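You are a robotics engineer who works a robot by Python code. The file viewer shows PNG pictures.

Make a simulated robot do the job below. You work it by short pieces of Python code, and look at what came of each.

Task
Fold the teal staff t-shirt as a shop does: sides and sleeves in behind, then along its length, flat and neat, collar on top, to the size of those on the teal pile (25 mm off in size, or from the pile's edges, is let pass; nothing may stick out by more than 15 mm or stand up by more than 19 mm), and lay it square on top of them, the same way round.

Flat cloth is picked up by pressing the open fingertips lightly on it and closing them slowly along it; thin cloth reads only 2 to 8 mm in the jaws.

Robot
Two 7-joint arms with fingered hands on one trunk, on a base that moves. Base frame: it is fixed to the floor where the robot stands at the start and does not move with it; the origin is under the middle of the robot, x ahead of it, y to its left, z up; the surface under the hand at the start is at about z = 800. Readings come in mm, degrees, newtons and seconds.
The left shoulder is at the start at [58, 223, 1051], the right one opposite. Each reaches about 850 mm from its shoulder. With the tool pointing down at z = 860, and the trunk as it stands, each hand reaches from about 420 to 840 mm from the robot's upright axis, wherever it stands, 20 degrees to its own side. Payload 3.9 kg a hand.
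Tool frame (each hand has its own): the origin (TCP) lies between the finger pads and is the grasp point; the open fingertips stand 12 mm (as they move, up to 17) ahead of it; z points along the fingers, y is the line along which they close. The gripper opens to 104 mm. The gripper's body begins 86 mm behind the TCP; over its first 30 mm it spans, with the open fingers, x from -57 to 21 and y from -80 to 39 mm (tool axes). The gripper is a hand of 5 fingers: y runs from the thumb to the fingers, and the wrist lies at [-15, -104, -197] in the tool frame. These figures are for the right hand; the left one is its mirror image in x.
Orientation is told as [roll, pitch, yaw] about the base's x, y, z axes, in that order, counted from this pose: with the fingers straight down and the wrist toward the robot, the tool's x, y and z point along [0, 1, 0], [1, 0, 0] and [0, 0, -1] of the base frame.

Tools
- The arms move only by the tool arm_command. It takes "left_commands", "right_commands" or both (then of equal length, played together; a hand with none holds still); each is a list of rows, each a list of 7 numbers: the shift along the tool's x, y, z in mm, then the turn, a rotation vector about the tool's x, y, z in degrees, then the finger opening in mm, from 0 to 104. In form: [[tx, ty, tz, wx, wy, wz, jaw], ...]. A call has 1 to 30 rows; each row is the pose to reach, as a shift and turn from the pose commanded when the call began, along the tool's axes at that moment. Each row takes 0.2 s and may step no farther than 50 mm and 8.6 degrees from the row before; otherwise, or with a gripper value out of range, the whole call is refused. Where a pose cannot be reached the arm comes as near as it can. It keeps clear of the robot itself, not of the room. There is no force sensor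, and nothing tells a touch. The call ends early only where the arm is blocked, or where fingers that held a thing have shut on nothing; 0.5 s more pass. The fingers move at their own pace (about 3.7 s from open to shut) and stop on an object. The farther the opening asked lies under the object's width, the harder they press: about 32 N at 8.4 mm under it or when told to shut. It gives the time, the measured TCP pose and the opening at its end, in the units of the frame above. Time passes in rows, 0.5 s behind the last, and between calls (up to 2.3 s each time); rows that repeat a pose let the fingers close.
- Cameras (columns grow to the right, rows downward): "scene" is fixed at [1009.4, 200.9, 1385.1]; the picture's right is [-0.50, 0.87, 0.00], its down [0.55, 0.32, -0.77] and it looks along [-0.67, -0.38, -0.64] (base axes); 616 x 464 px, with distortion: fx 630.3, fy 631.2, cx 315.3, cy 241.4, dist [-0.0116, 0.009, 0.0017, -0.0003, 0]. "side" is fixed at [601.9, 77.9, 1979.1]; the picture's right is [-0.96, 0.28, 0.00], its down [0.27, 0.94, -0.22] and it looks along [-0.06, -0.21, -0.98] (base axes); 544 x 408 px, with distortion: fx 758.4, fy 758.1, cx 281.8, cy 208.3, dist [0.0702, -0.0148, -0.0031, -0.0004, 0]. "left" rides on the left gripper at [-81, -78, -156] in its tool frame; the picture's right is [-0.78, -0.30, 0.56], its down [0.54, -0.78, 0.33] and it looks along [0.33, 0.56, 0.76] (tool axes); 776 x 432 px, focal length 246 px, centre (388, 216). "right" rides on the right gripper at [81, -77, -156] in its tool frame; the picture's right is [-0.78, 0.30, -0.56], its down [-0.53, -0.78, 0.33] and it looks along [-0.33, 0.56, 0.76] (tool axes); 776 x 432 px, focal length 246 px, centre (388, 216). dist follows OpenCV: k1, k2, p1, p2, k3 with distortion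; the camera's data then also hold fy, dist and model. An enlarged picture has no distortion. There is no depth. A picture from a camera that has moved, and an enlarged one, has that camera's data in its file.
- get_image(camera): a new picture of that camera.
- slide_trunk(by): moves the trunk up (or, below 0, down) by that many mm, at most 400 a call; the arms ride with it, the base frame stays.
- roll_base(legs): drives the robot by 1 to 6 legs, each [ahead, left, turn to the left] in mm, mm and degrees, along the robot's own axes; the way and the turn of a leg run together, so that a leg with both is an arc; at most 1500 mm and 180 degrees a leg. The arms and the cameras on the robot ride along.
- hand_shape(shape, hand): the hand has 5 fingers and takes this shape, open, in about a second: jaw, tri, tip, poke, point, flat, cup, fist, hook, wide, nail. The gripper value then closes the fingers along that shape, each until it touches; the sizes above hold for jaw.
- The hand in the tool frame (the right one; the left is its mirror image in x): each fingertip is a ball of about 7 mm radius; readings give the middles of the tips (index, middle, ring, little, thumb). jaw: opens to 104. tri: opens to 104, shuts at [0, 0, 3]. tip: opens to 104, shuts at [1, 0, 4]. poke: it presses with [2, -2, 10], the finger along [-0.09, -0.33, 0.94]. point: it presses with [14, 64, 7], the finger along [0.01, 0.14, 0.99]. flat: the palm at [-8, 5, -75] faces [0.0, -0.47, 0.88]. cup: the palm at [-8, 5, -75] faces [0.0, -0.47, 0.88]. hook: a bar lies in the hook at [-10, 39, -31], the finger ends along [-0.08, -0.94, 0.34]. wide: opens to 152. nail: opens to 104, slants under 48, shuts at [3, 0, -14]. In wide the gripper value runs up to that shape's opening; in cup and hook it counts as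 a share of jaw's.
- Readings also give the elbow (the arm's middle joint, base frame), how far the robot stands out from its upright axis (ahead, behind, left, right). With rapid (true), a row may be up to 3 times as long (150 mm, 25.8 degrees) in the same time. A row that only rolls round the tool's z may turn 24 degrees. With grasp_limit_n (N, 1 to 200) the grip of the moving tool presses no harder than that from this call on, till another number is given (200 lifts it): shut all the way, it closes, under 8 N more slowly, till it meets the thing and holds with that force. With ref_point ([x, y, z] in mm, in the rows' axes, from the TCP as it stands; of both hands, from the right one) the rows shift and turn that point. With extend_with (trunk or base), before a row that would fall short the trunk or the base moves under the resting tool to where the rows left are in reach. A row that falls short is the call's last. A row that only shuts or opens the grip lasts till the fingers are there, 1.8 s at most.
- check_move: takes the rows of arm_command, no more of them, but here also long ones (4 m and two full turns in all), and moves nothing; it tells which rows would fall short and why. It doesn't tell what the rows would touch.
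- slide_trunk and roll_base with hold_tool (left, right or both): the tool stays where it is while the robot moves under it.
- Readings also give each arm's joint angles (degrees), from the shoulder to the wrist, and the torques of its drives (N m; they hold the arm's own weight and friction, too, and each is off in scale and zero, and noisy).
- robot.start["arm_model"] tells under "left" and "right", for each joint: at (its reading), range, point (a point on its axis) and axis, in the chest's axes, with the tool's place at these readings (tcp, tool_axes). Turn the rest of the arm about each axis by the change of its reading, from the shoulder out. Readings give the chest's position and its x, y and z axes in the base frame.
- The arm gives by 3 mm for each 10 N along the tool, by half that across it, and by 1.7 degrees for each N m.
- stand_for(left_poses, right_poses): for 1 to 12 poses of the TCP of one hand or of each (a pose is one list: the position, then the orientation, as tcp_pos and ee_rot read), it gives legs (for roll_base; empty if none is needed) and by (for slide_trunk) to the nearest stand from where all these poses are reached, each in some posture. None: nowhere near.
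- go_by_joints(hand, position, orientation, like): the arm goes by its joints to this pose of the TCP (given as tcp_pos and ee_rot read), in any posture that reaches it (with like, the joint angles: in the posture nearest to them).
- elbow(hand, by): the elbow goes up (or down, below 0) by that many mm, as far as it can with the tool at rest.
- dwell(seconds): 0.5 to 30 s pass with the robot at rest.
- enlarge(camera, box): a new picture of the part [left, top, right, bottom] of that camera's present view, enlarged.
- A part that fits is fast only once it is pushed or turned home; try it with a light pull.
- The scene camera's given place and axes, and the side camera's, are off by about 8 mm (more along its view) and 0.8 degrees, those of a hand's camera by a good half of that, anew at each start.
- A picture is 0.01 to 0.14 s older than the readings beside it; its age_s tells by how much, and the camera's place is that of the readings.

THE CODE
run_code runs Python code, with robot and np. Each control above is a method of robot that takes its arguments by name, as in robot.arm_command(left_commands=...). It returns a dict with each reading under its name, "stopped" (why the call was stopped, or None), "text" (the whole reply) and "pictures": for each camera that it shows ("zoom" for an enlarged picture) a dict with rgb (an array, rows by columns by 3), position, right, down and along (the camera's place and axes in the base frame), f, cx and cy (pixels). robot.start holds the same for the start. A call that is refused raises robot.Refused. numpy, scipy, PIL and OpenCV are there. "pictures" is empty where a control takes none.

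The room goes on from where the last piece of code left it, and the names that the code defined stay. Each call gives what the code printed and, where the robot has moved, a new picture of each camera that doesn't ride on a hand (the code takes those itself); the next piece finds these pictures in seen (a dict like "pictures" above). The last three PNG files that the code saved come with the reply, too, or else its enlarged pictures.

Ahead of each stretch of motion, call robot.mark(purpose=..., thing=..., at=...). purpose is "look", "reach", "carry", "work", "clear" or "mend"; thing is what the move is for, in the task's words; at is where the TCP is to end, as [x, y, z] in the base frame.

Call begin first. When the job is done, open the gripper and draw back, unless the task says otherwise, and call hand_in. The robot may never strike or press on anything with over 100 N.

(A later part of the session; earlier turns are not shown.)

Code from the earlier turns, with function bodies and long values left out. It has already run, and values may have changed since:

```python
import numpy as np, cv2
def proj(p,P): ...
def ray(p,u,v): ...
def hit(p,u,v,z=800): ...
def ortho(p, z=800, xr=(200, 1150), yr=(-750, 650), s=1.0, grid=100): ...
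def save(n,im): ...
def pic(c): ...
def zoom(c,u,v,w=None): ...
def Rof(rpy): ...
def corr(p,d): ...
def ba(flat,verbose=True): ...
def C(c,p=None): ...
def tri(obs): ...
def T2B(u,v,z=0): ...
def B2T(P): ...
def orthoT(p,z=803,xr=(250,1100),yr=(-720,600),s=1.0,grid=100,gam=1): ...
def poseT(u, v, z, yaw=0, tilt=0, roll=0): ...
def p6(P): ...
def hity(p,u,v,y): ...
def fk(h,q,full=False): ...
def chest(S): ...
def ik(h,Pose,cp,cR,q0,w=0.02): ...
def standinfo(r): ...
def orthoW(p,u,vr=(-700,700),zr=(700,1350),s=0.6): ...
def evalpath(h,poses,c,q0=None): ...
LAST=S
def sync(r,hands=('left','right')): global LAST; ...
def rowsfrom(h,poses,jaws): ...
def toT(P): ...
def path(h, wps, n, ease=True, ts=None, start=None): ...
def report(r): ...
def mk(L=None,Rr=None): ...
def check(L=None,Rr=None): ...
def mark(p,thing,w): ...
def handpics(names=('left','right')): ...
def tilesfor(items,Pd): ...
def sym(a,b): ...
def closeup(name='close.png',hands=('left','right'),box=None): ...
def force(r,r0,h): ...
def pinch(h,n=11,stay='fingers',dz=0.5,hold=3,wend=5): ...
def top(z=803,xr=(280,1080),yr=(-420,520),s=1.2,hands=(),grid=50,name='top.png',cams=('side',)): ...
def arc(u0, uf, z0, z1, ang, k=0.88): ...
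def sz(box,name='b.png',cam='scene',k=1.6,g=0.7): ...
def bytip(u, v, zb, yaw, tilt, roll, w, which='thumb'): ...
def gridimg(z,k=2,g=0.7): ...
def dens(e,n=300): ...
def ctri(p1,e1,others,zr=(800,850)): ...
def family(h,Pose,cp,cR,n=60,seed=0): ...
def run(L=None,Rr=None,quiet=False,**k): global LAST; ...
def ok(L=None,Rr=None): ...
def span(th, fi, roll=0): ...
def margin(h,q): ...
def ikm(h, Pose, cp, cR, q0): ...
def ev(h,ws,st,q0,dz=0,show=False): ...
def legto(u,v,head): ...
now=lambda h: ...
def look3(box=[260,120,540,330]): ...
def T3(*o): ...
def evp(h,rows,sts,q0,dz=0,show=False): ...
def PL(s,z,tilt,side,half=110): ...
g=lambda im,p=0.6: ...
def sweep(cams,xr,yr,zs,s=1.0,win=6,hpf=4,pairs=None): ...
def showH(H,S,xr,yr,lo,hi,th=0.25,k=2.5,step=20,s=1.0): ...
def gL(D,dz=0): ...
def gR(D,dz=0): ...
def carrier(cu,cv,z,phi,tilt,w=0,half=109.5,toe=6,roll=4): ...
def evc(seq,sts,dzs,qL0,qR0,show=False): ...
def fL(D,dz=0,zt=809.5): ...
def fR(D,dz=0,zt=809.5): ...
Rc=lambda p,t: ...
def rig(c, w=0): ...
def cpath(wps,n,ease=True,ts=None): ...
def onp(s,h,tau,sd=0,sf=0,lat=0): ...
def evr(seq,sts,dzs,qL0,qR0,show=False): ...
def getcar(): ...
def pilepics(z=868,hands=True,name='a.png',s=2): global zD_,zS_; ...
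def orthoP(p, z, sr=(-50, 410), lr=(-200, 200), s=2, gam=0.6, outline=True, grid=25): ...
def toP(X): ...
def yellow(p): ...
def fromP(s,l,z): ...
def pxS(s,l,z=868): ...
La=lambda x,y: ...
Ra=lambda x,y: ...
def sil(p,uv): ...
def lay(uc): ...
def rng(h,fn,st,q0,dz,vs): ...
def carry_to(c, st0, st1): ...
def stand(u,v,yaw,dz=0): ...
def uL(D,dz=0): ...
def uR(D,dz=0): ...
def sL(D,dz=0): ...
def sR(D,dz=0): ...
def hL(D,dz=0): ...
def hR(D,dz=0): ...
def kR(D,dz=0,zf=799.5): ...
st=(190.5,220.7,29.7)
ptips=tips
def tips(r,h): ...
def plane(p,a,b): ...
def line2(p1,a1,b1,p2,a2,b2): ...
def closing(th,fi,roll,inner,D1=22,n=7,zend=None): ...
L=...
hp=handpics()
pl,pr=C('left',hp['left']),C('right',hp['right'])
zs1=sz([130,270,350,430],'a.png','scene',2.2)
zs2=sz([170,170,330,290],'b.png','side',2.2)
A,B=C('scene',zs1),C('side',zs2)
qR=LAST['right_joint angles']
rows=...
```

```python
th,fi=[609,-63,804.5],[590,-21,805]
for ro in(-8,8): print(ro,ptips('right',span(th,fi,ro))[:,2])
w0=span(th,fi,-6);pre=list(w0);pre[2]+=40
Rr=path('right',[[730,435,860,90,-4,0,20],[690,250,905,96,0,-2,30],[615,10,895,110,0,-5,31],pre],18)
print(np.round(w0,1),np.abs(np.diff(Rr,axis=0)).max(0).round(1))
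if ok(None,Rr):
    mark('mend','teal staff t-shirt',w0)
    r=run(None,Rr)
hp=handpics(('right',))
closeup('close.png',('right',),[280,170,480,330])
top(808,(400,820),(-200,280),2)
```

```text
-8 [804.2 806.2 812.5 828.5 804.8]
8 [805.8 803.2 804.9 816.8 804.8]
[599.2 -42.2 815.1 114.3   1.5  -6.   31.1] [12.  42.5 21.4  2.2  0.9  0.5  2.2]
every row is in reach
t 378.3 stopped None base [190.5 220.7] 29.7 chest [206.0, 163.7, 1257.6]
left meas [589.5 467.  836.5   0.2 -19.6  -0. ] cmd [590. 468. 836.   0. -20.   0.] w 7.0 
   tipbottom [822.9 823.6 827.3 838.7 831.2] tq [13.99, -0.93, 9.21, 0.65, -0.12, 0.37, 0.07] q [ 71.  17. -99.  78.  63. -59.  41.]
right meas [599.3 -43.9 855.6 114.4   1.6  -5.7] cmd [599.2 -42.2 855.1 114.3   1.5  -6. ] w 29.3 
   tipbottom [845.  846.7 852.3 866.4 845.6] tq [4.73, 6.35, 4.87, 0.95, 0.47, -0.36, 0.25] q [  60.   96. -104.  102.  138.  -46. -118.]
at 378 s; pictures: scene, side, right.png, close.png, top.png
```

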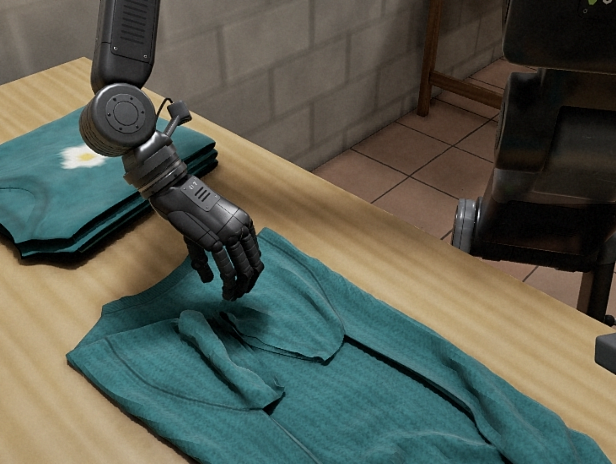

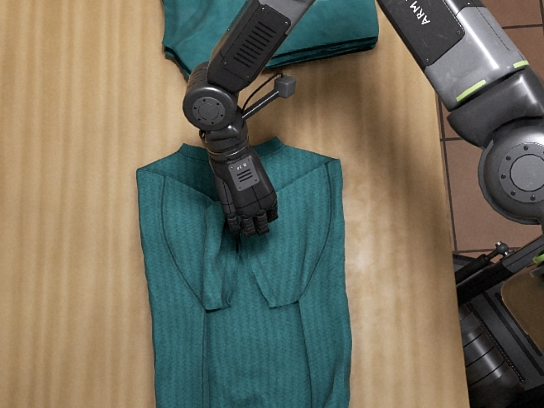

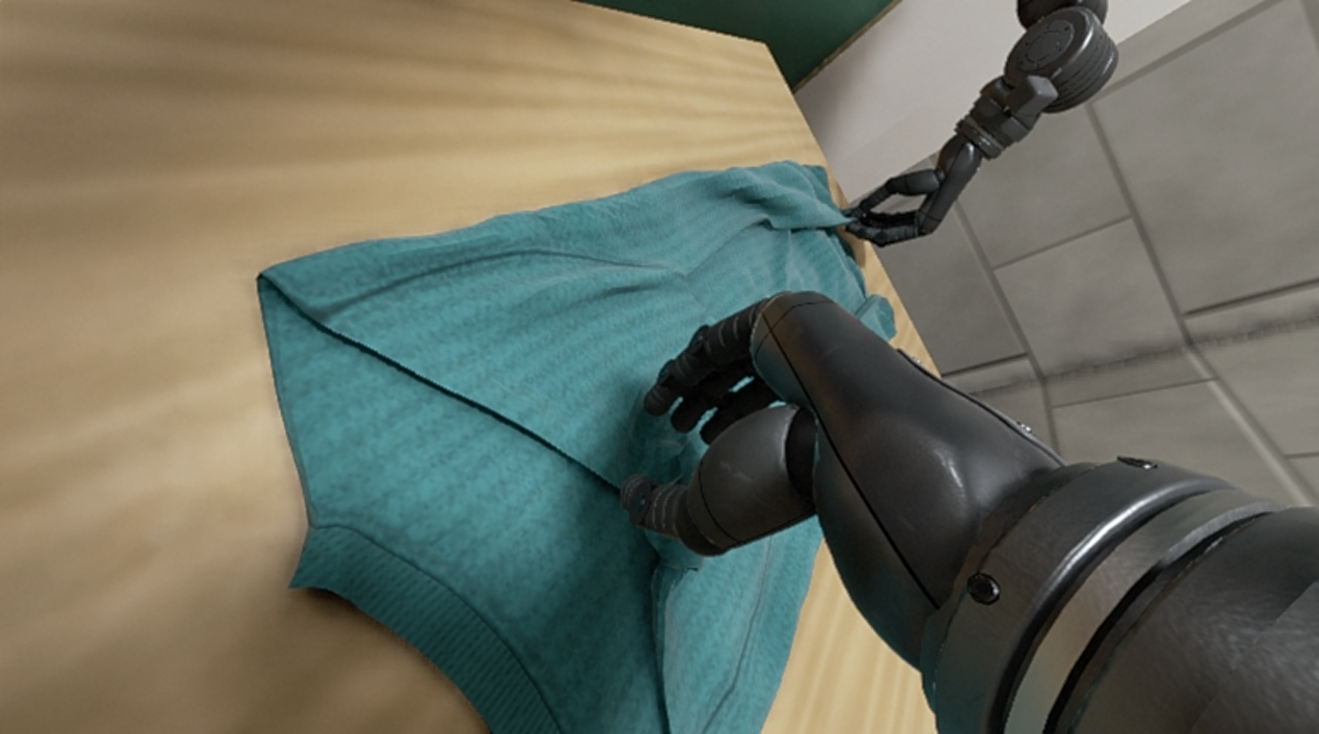

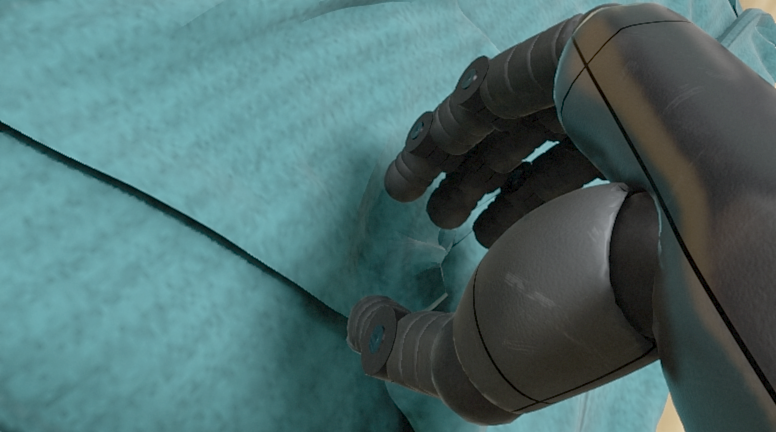

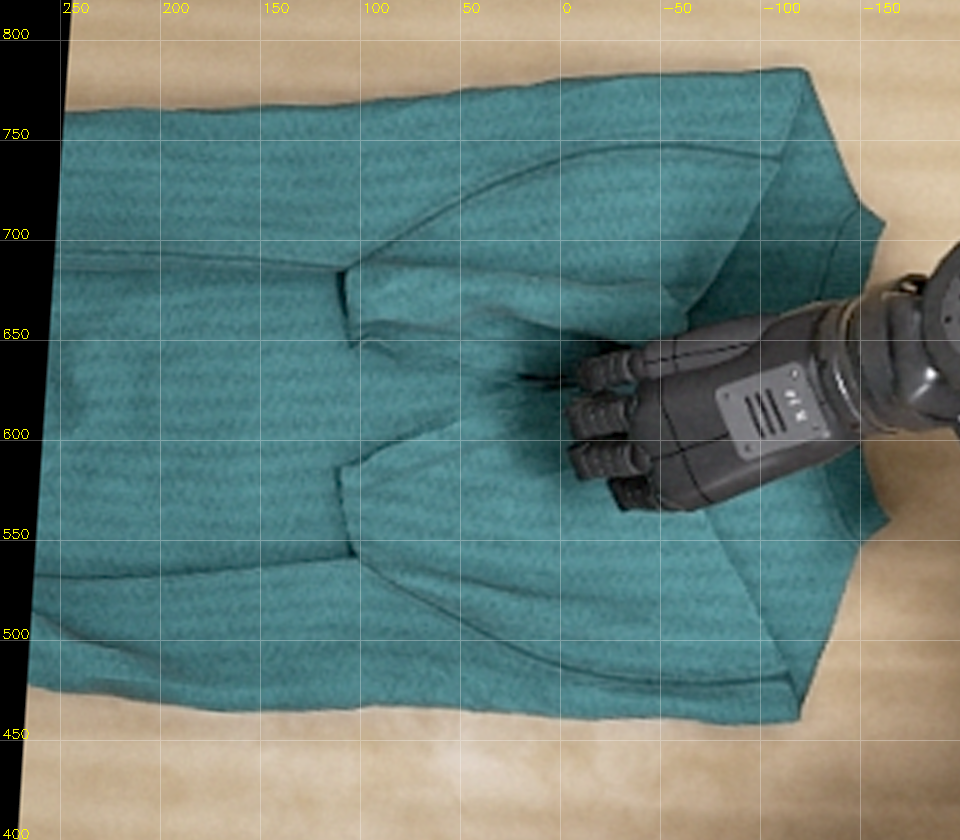

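```python
th,fi=[610,-68,803.8],[590,-23,805]
w0=span(th,fi,-6)
dn=[[*w0[:2],w0[2]+dz,*w0[3:]] for dz in(18,5,0)]
Rr=np.array(dn+closing(th,fi,-6,'fingers',22,6))
r=run(None,Rr)
closeup('close.png',('right',),[280,170,480,330])
sz([170,240,310,380],'a.png','scene',1.6)
```

```text
t 381.1 stopped None base [190.5 220.7] 29.7 chest [206.0, 163.7, 1257.7]
left meas [589.5 466.9 836.5   0.2 -19.6  -0. ] cmd [590. 468. 836.   0. -20.   0.] w 7.0 
   tipbottom [822.9 823.6 827.3 838.7 831.2] tq [13.99, -0.37, 9.15, 0.89, -0.12, 0.36, 0.06] q [ 71.  17. -99.  78.  63. -59.  41.]
right meas [594.4 -34.6 815.6 113.9   4.8  -6. ] cmd [594.3 -33.4 814.7 114.    4.9  -6. ] w 10.6 
   tipbottom [806.  807.4 812.3 826.3 807.7] tq [5.37, 7.56, 4.04, 1.42, 0.46, -0.57, 0.21] q [  57.   90. -108.   96.  150.  -42. -130.]
at 381 s; pictures: scene, side, close.png, a.png
```

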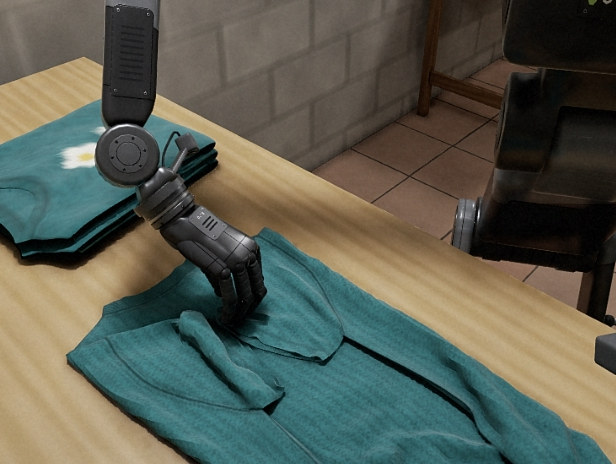

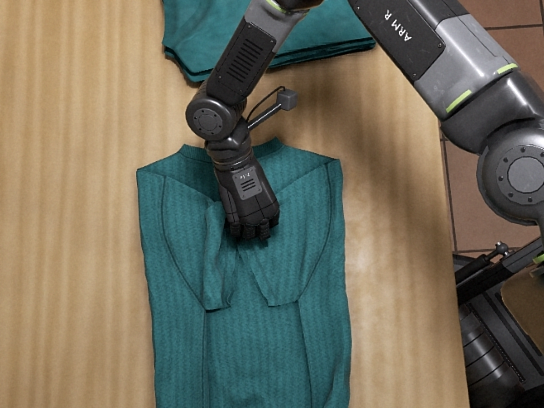

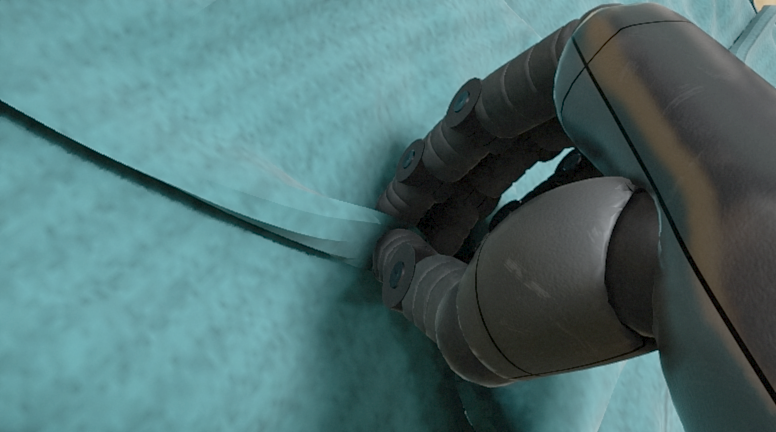

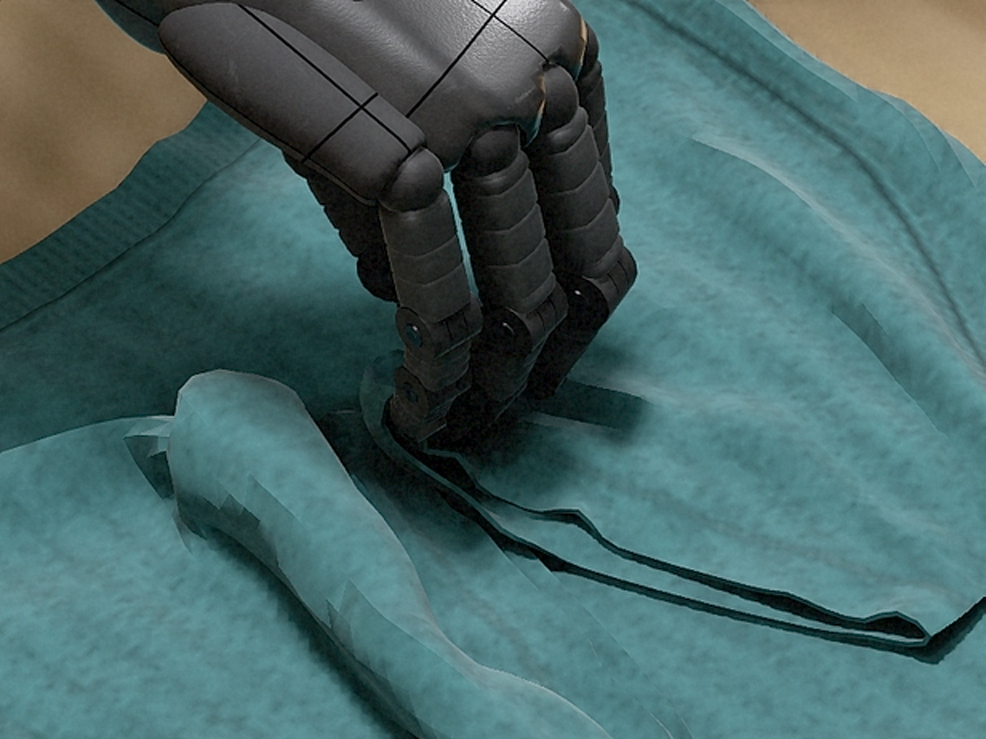

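```python
Rr=path('right',[[582,-36,850,110,3,-6,0],[540,-32,892,102,0,-6,0],[485,-20,885,92,0,-6,0]],10)
if ok(None,Rr):
    mark('mend','teal staff t-shirt',[440,-5,835])
    r=run(None,Rr)
sz([120,200,400,430],'a.png','scene',2)
hp=handpics(('right',))
```

```text
every row is in reach
t 383.6 stopped None base [190.5 220.7] 29.7 chest [205.4, 163.9, 1257.7]
left meas [589.1 466.7 836.7   0.2 -19.6  -0. ] cmd [590. 468. 836.   0. -20.   0.] w 7.0 
   tipbottom [823.1 823.8 827.5 838.9 831.4] tq [14.23, -0.73, 9.31, 0.75, -0.1, 0.36, 0.05] q [ 71.  17. -99.  78.  63. -59.  41.]
right meas [484.8 -22.2 886.1  92.1   0.2  -5.9] cmd [485. -20. 885.  92.  -0.  -6.] w 10.4 
   tipbottom [875.6 877.  882.3 896.1 879.3] tq [0.94, 6.08, 2.77, 2.62, 0.28, -0.03, 0.26] q [  53.  114. -112.  132.  126.  -15.  -98.]
at 384 s; pictures: scene, side, a.png, right.png
```

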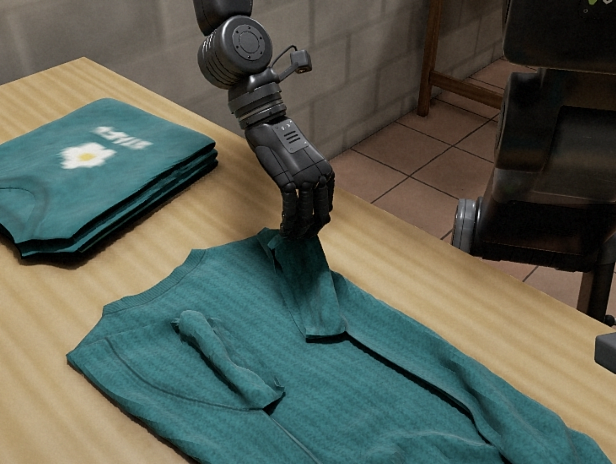

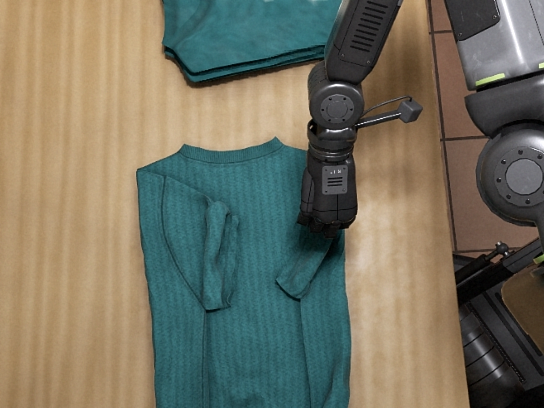

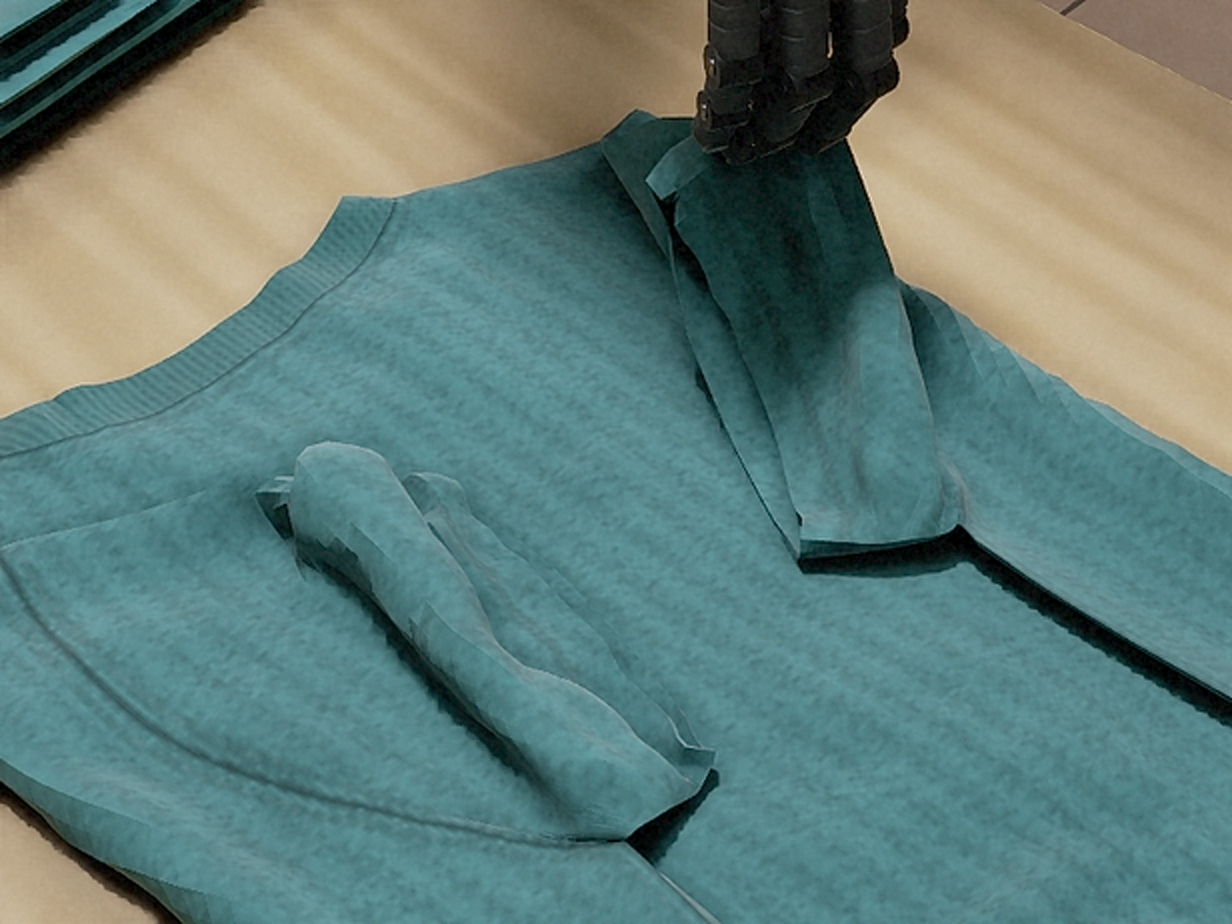

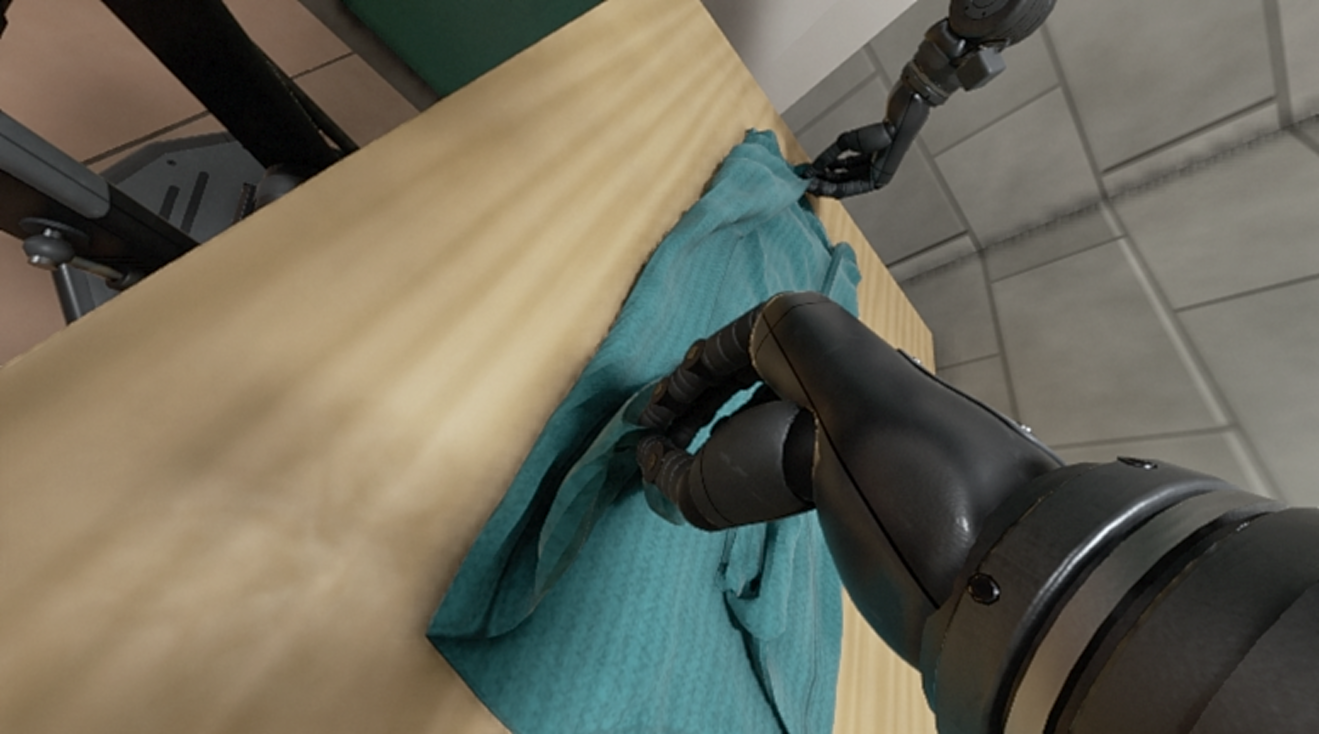

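```python
R1=path('right',[[450,-14,862,86,0,-6,0],[428,-10,826,82,0,-6,0]],6)
R2=np.array([[428,-10,824,82,0,-6,16],[428,-10,824,82,0,-6,30],[428,-12,834,82,0,-6,34],[430,-14,858,82,0,-6,34]],float)
R3=path('right',[[500,-20,895,76,0,-4,34],[610,-22,880,66,0,0,32]],8,start=list(R2[-1]))
Rr=np.vstack([R1,R2,R3])
print(np.abs(np.diff(Rr,axis=0)).max(0).round(1))
if ok(None,Rr):
    mark('mend','teal staff t-shirt',Rr[-1])
    r=run(None,Rr)
zs1=sz([140,200,400,420],'a.png','scene',2)
zr=robot.enlarge(camera='right',box=[250,170,480,370])['pictures']['zoom']
save('b.png',cv2.resize(g(zr['rgb'],0.7),None,fx=1.8,fy=1.8,interpolation=cv2.INTER_CUBIC))
top(808,(370,820),(-200,280),2)
```

```text
[28.1  2.2 24.   2.5  0.   1.  16. ]
every row is in reach
t 388.6 stopped None base [190.5 220.7] 29.7 chest [206.0, 163.7, 1258.6]
left meas [589.5 466.8 836.6   0.2 -19.6  -0. ] cmd [590. 468. 836.   0. -20.   0.] w 7.0 
   tipbottom [823.  823.7 827.4 838.8 831.3] tq [13.92, -0.15, 9.34, 0.63, -0.07, 0.46, 0.02] q [ 71.  17. -99.  78.  63. -59.  41.]
right meas [610.3 -23.7 880.2  66.1  -0.    0.2] cmd [610. -22. 880.  66.  -0.   0.] w 32.2 
   tipbottom [868.9 869.4 873.9 885.3 870.4] tq [4.68, 10.66, 3.96, 1.56, 0.09, 0.2, 0.26] q [ 33. 104. -83. 117. 137. -11. -73.]
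at 389 s; pictures: scene, side, a.png, b.png, top.png
```

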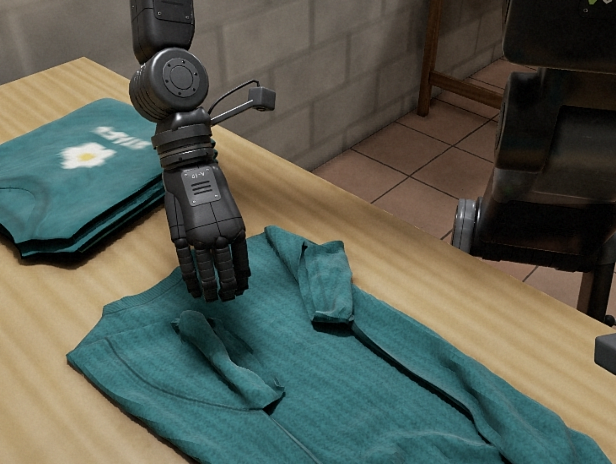

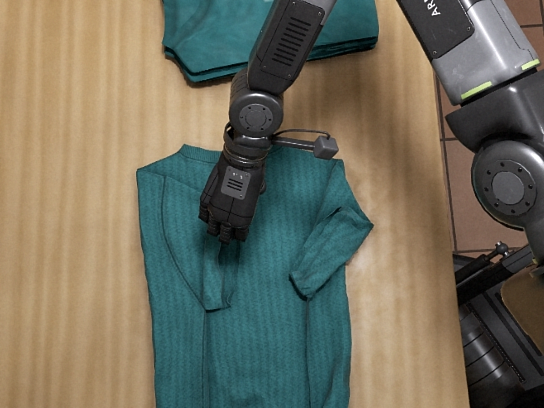

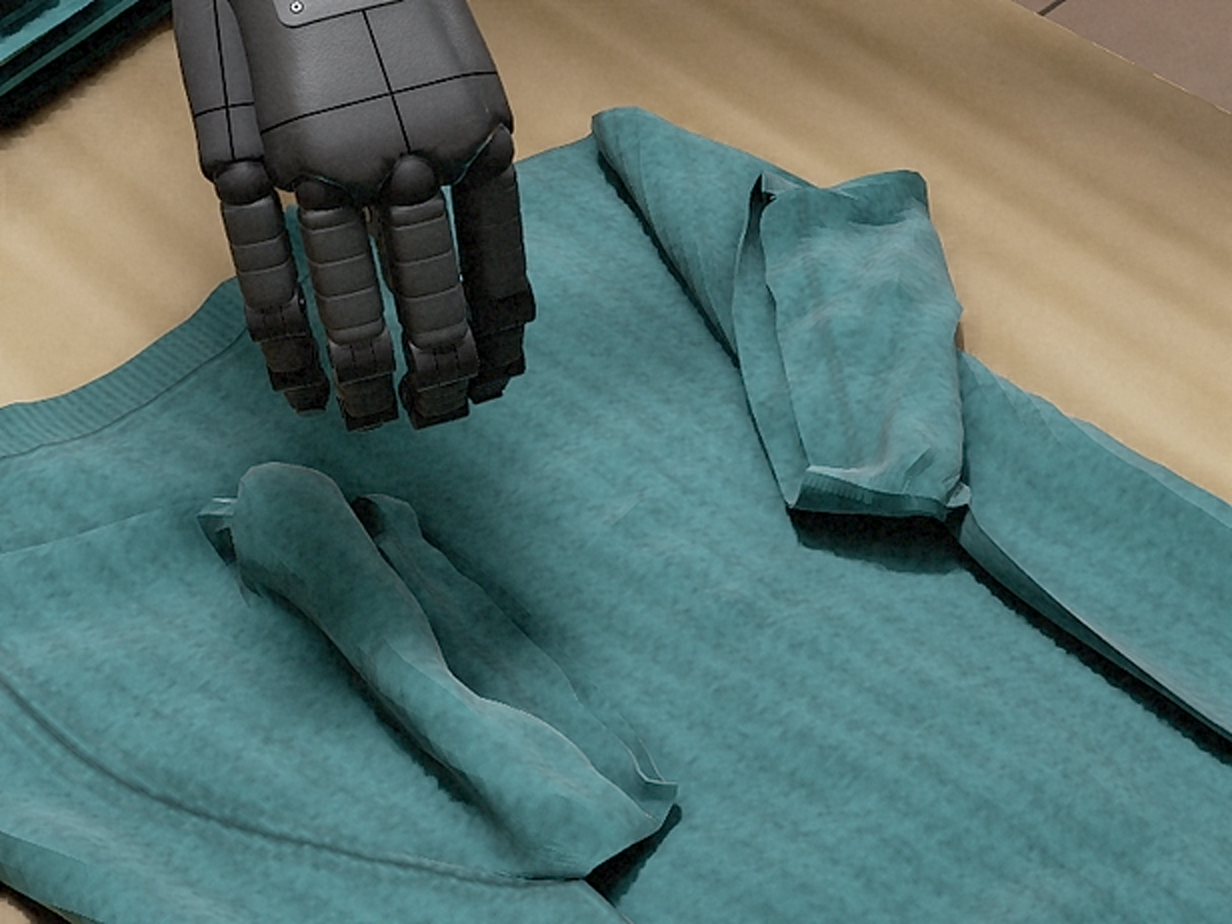

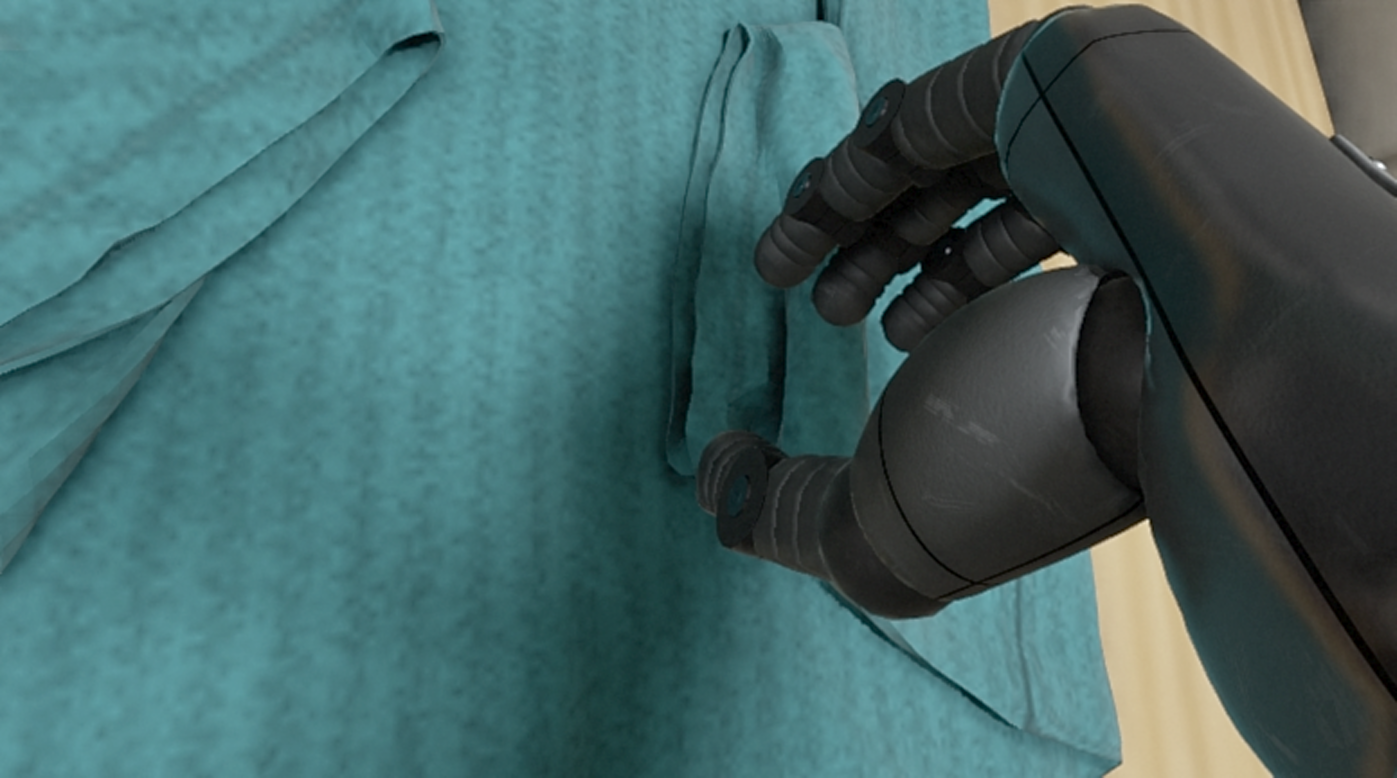

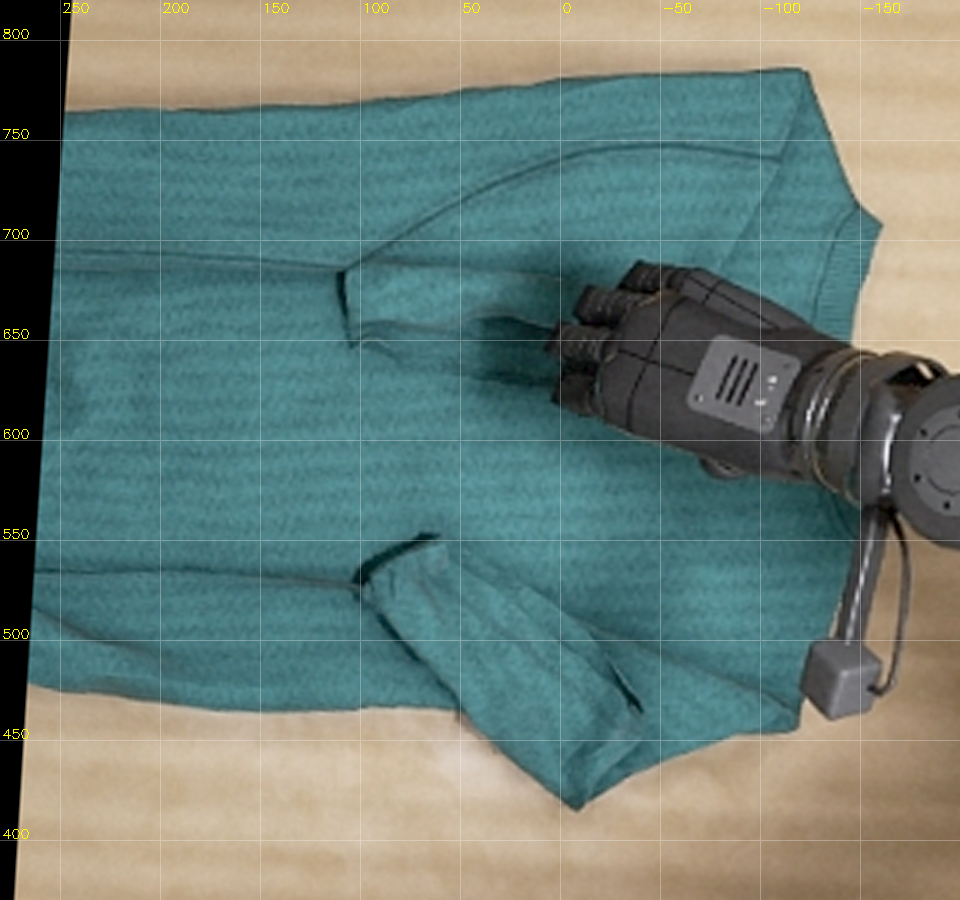

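```python
A,Zr=C('scene',zs1),C('right',zr)
print('cuff low corner',T3((A,(677,785),2),(Zr,(740,24),1.8)))
for q in[(678,472),(668,400),(680,250),(695,330),(785,330),(780,430),(868,400)]: print(q,[B2T(hit(Zr,q[0]/1.8,q[1]/1.8,z)).round() for z in(806,814,830)])
for q in[(410,503),(365,495),(440,550),(560,660)]: print('s',q,[B2T(hit(A,q[0]/2,q[1]/2,z)).round() for z in(806,814)])
qR=LAST['right_joint angles']
rows=[[628,-25,815,52,2,-8,30],[600,-15,840,52,0,-8,0],[545,10,835,52,0,-8,0],[545,10,825,45,0,-8,0],[520,-5,825,45,0,-8,30]]
print(evp('right',rows,[st]*5,qR,200,True));print(ok(None,np.array(rows)))
```

```text
cuff low corner (array([645., 101., 811.]), np.float64(0.8))
(678, 472) [array([626., -38., 806.]), array([622., -39., 814.]), array([613., -40., 830.])]
(668, 400) [array([623., -19., 806.]), array([619., -21., 814.]), array([611., -24., 830.])]
(680, 250) [array([626.,  23., 806.]), array([622.,  20., 814.]), array([614.,  14., 830.])]
(695, 330) [array([631.,   0., 806.]), array([627.,  -2., 814.]), array([618.,  -6., 830.])]
(785, 330) [array([662.,   4., 806.]), array([656.,   1., 814.]), array([645.,  -3., 830.])]
(780, 430) [array([659., -26., 806.]), array([653., -27., 814.]), array([643., -30., 830.])]
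(868, 400) [array([691., -15., 806.]), array([685., -17., 814.]), array([672., -20., 830.])]
s (410, 503) [array([622., -32., 806.]), array([626., -26., 814.])]
s (365, 495) [array([629., -45., 806.]), array([633., -38., 814.])]
s (440, 550) [array([628., -12., 806.]), array([633.,  -6., 814.])]
s (560, 660) [array([633.,  44., 806.]), array([637.,  49., 814.])]
    [628 -25 815  52   2  -8] [ 22.  94. -83. 115. 142.  17. -76.] elbow [ 473. -252. 1262.] wrist [576. -81. 966.]
    [600 -15 840  52   0  -8] [ -8. 100. -56. 124. 146.  23. -77.] elbow [ 486. -242. 1297.] wrist [551. -67. 994.]
    [545  10 835  52   0  -8] [-21.  98. -50. 132. 146.  35. -81.] elbow [ 492. -240. 1279.] wrist [496. -42. 989.]
    [545  10 825  45   0  -8] [-29.  94. -42. 132. 151.  41. -82.] elbow [ 488. -243. 1258.] wrist [490. -36. 979.]
    [520  -5 825  45   0  -8] [-32.  96. -46. 134. 141.  45. -74.] elbow [ 492. -240. 1267.] wrist [465. -51. 979.]
0/J5:22 0/J5:18 0/J4:12 0/J4:12 0/J4:10
every row is in reach
True
at 389 s; pictures: scene, side
```

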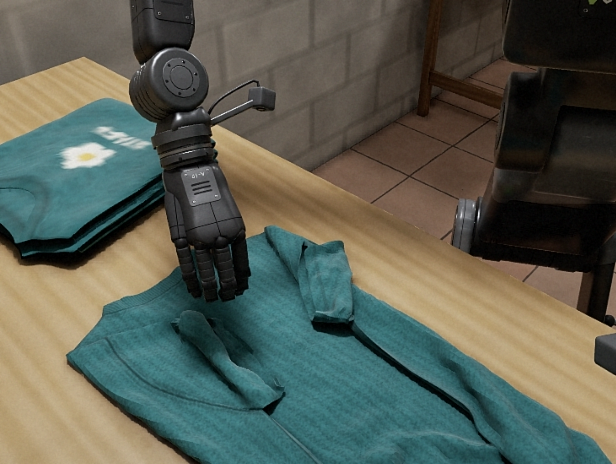

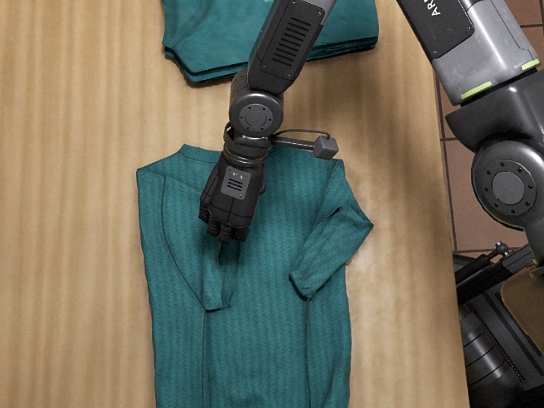

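```python
th,fi=[626,-57,803.8],[642,-11,805]
w0=span(th,fi,-6);print(np.round(w0,1))
pre=list(w0);pre[2]+=22
R1=path('right',[pre],3)
dn=[[*w0[:2],w0[2]+dz,*w0[3:]] for dz in(7,0)]
Rr=np.vstack([R1,np.array(dn+closing(th,fi,-6,'fingers',22,6))])
if ok(None,Rr):
    mark('mend','teal staff t-shirt',w0)
    r=run(None,Rr)
closeup('close.png',('right',),[280,170,480,330])
sz([150,250,310,420],'a.png','scene',1.6)
```

```text
[633.7 -34.  814.7  70.8   2.2  -6.   33.7]
every row is in reach
t 392.1 stopped None base [190.5 220.7] 29.7 chest [205.8, 163.8, 1257.3]
left meas [589.4 466.9 836.5   0.2 -19.6  -0. ] cmd [590. 468. 836.   0. -20.   0.] w 7.0 
   tipbottom [822.9 823.6 827.3 838.7 831.2] tq [14.12, -0.76, 9.21, 0.89, -0.1, 0.36, 0.05] q [ 71.  17. -99.  79.  63. -59.  41.]
right meas [637.8 -22.5 815.9  71.    5.   -5.9] cmd [638.  -21.5 814.7  70.8   4.9  -6. ] w 7.9 
   tipbottom [805.8 807.5 812.2 826.  807.7] tq [4.13, -1.27, 4.14, 1.66, 0.14, -0.24, 0.2] q [  94.   96. -146.  105.  164.  -11. -115.]
at 392 s; pictures: scene, side, close.png, a.png
```

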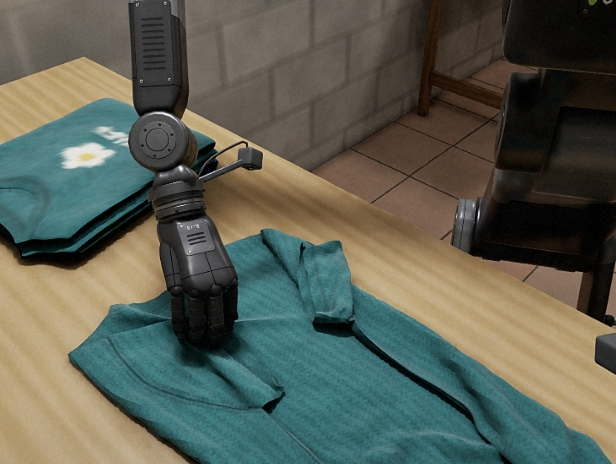

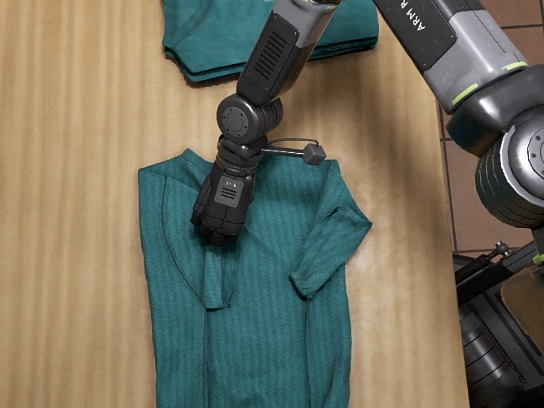

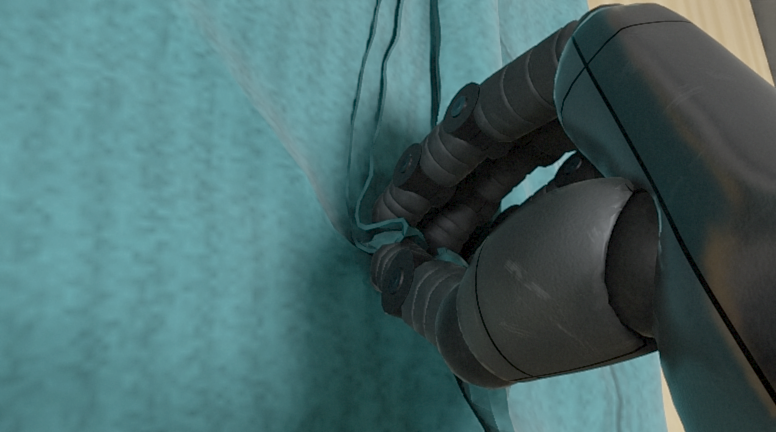

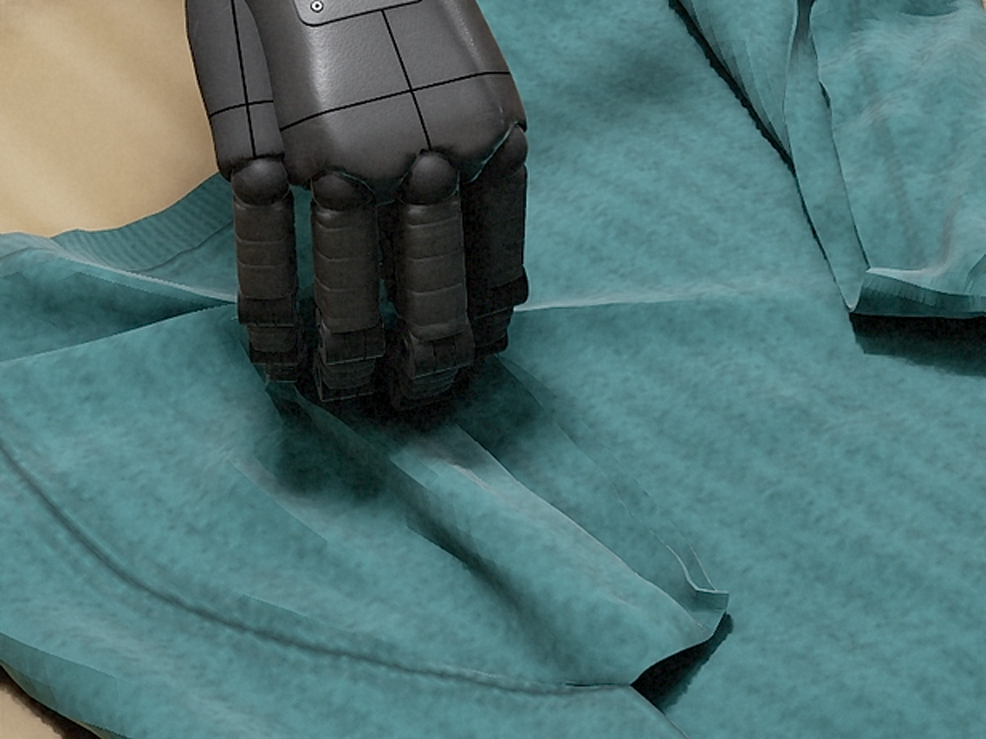

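```python
Rr=path('right',[[634,-22,828,70,4,-6,0],[618,-20,846,68,2,-6,0]],4)
if ok(None,Rr):
    r=run(None,Rr)
closeup('close.png',('right',),[280,170,480,330])
sz([60,230,310,420],'a.png','scene',1.8)
```

```text
every row is in reach
t 393.4 stopped None base [190.5 220.7] 29.7 chest [205.9, 163.9, 1257.2]
left meas [589.4 467.  836.5   0.2 -19.6  -0. ] cmd [590. 468. 836.   0. -20.   0.] w 7.0 
   tipbottom [822.9 823.6 827.3 838.7 831.2] tq [14.13, -1.35, 9.36, 0.64, -0.09, 0.31, 0.07] q [ 71.  17. -99.  79.  63. -59.  41.]
right meas [618.3 -21.7 846.1  68.2   2.1  -5.7] cmd [618. -20. 846.  68.   2.  -6.] w 7.7 
   tipbottom [835.6 837.7 841.  855.5 838.3] tq [3.53, 7.29, 4.35, 2.31, -0.01, 0.05, 0.22] q [  56.  100. -108.  115.  134.   -5.  -80.]
at 394 s; pictures: scene, side, close.png, a.png
```

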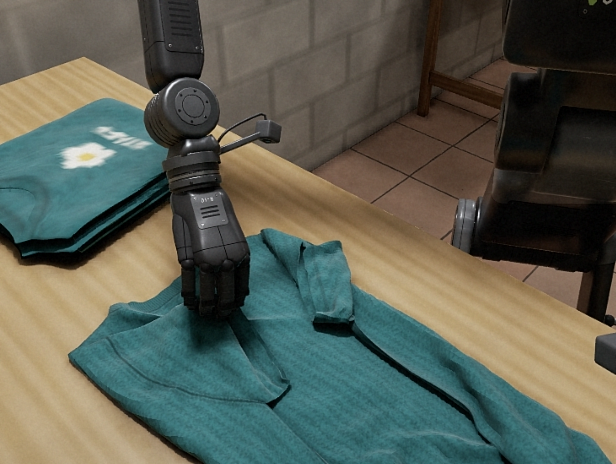

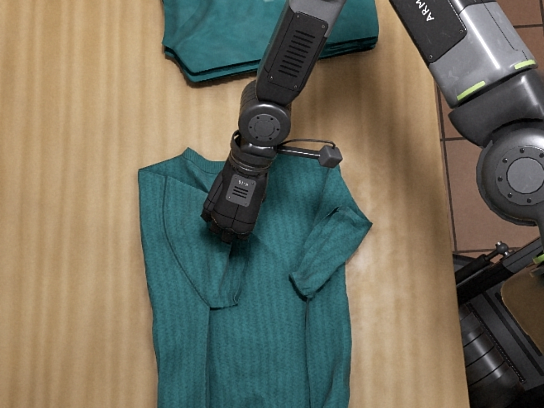

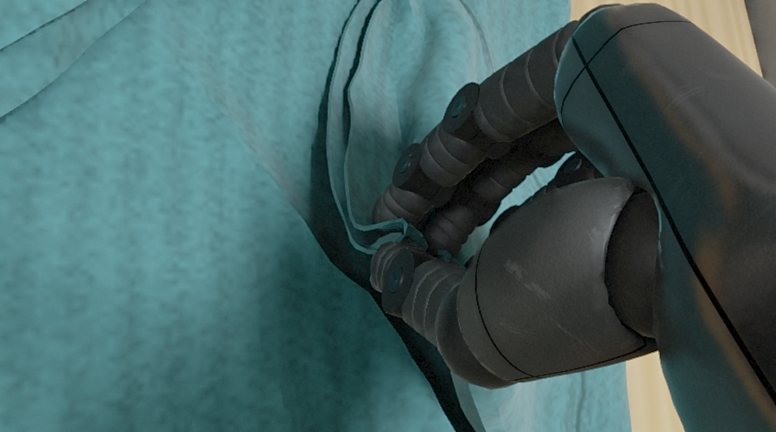

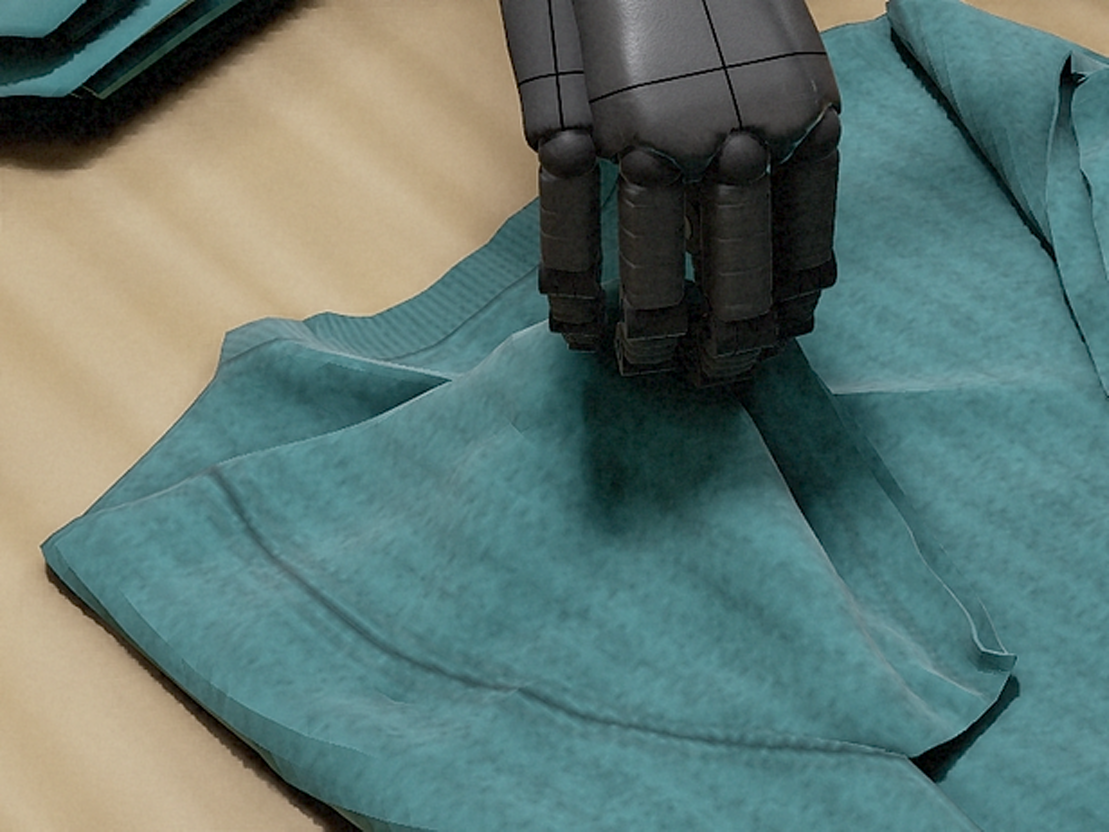

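```python
report(LAST)
top(808,(370,820),(-200,280),2)
zs1=sz([40,200,400,464],'a.png','scene',2)
hp=handpics(('right',))
```

```text
t 393.4 stopped None base [190.5 220.7] 29.7 chest [205.9, 163.9, 1257.2]
left meas [589.4 467.  836.5   0.2 -19.6  -0. ] cmd [590. 468. 836.   0. -20.   0.] w 7.0 
   tipbottom [822.9 823.6 827.3 838.7 831.2] tq [14.13, -1.35, 9.36, 0.64, -0.09, 0.31, 0.07] q [ 71.  17. -99.  79.  63. -59.  41.]
right meas [618.3 -21.7 846.1  68.2   2.1  -5.7] cmd [618. -20. 846.  68.   2.  -6.] w 7.7 
   tipbottom [835.6 837.7 841.  855.5 838.3] tq [3.53, 7.29, 4.35, 2.31, -0.01, 0.05, 0.22] q [  56.  100. -108.  115.  134.   -5.  -80.]
at 394 s; pictures: top.png, a.png, right.png
```

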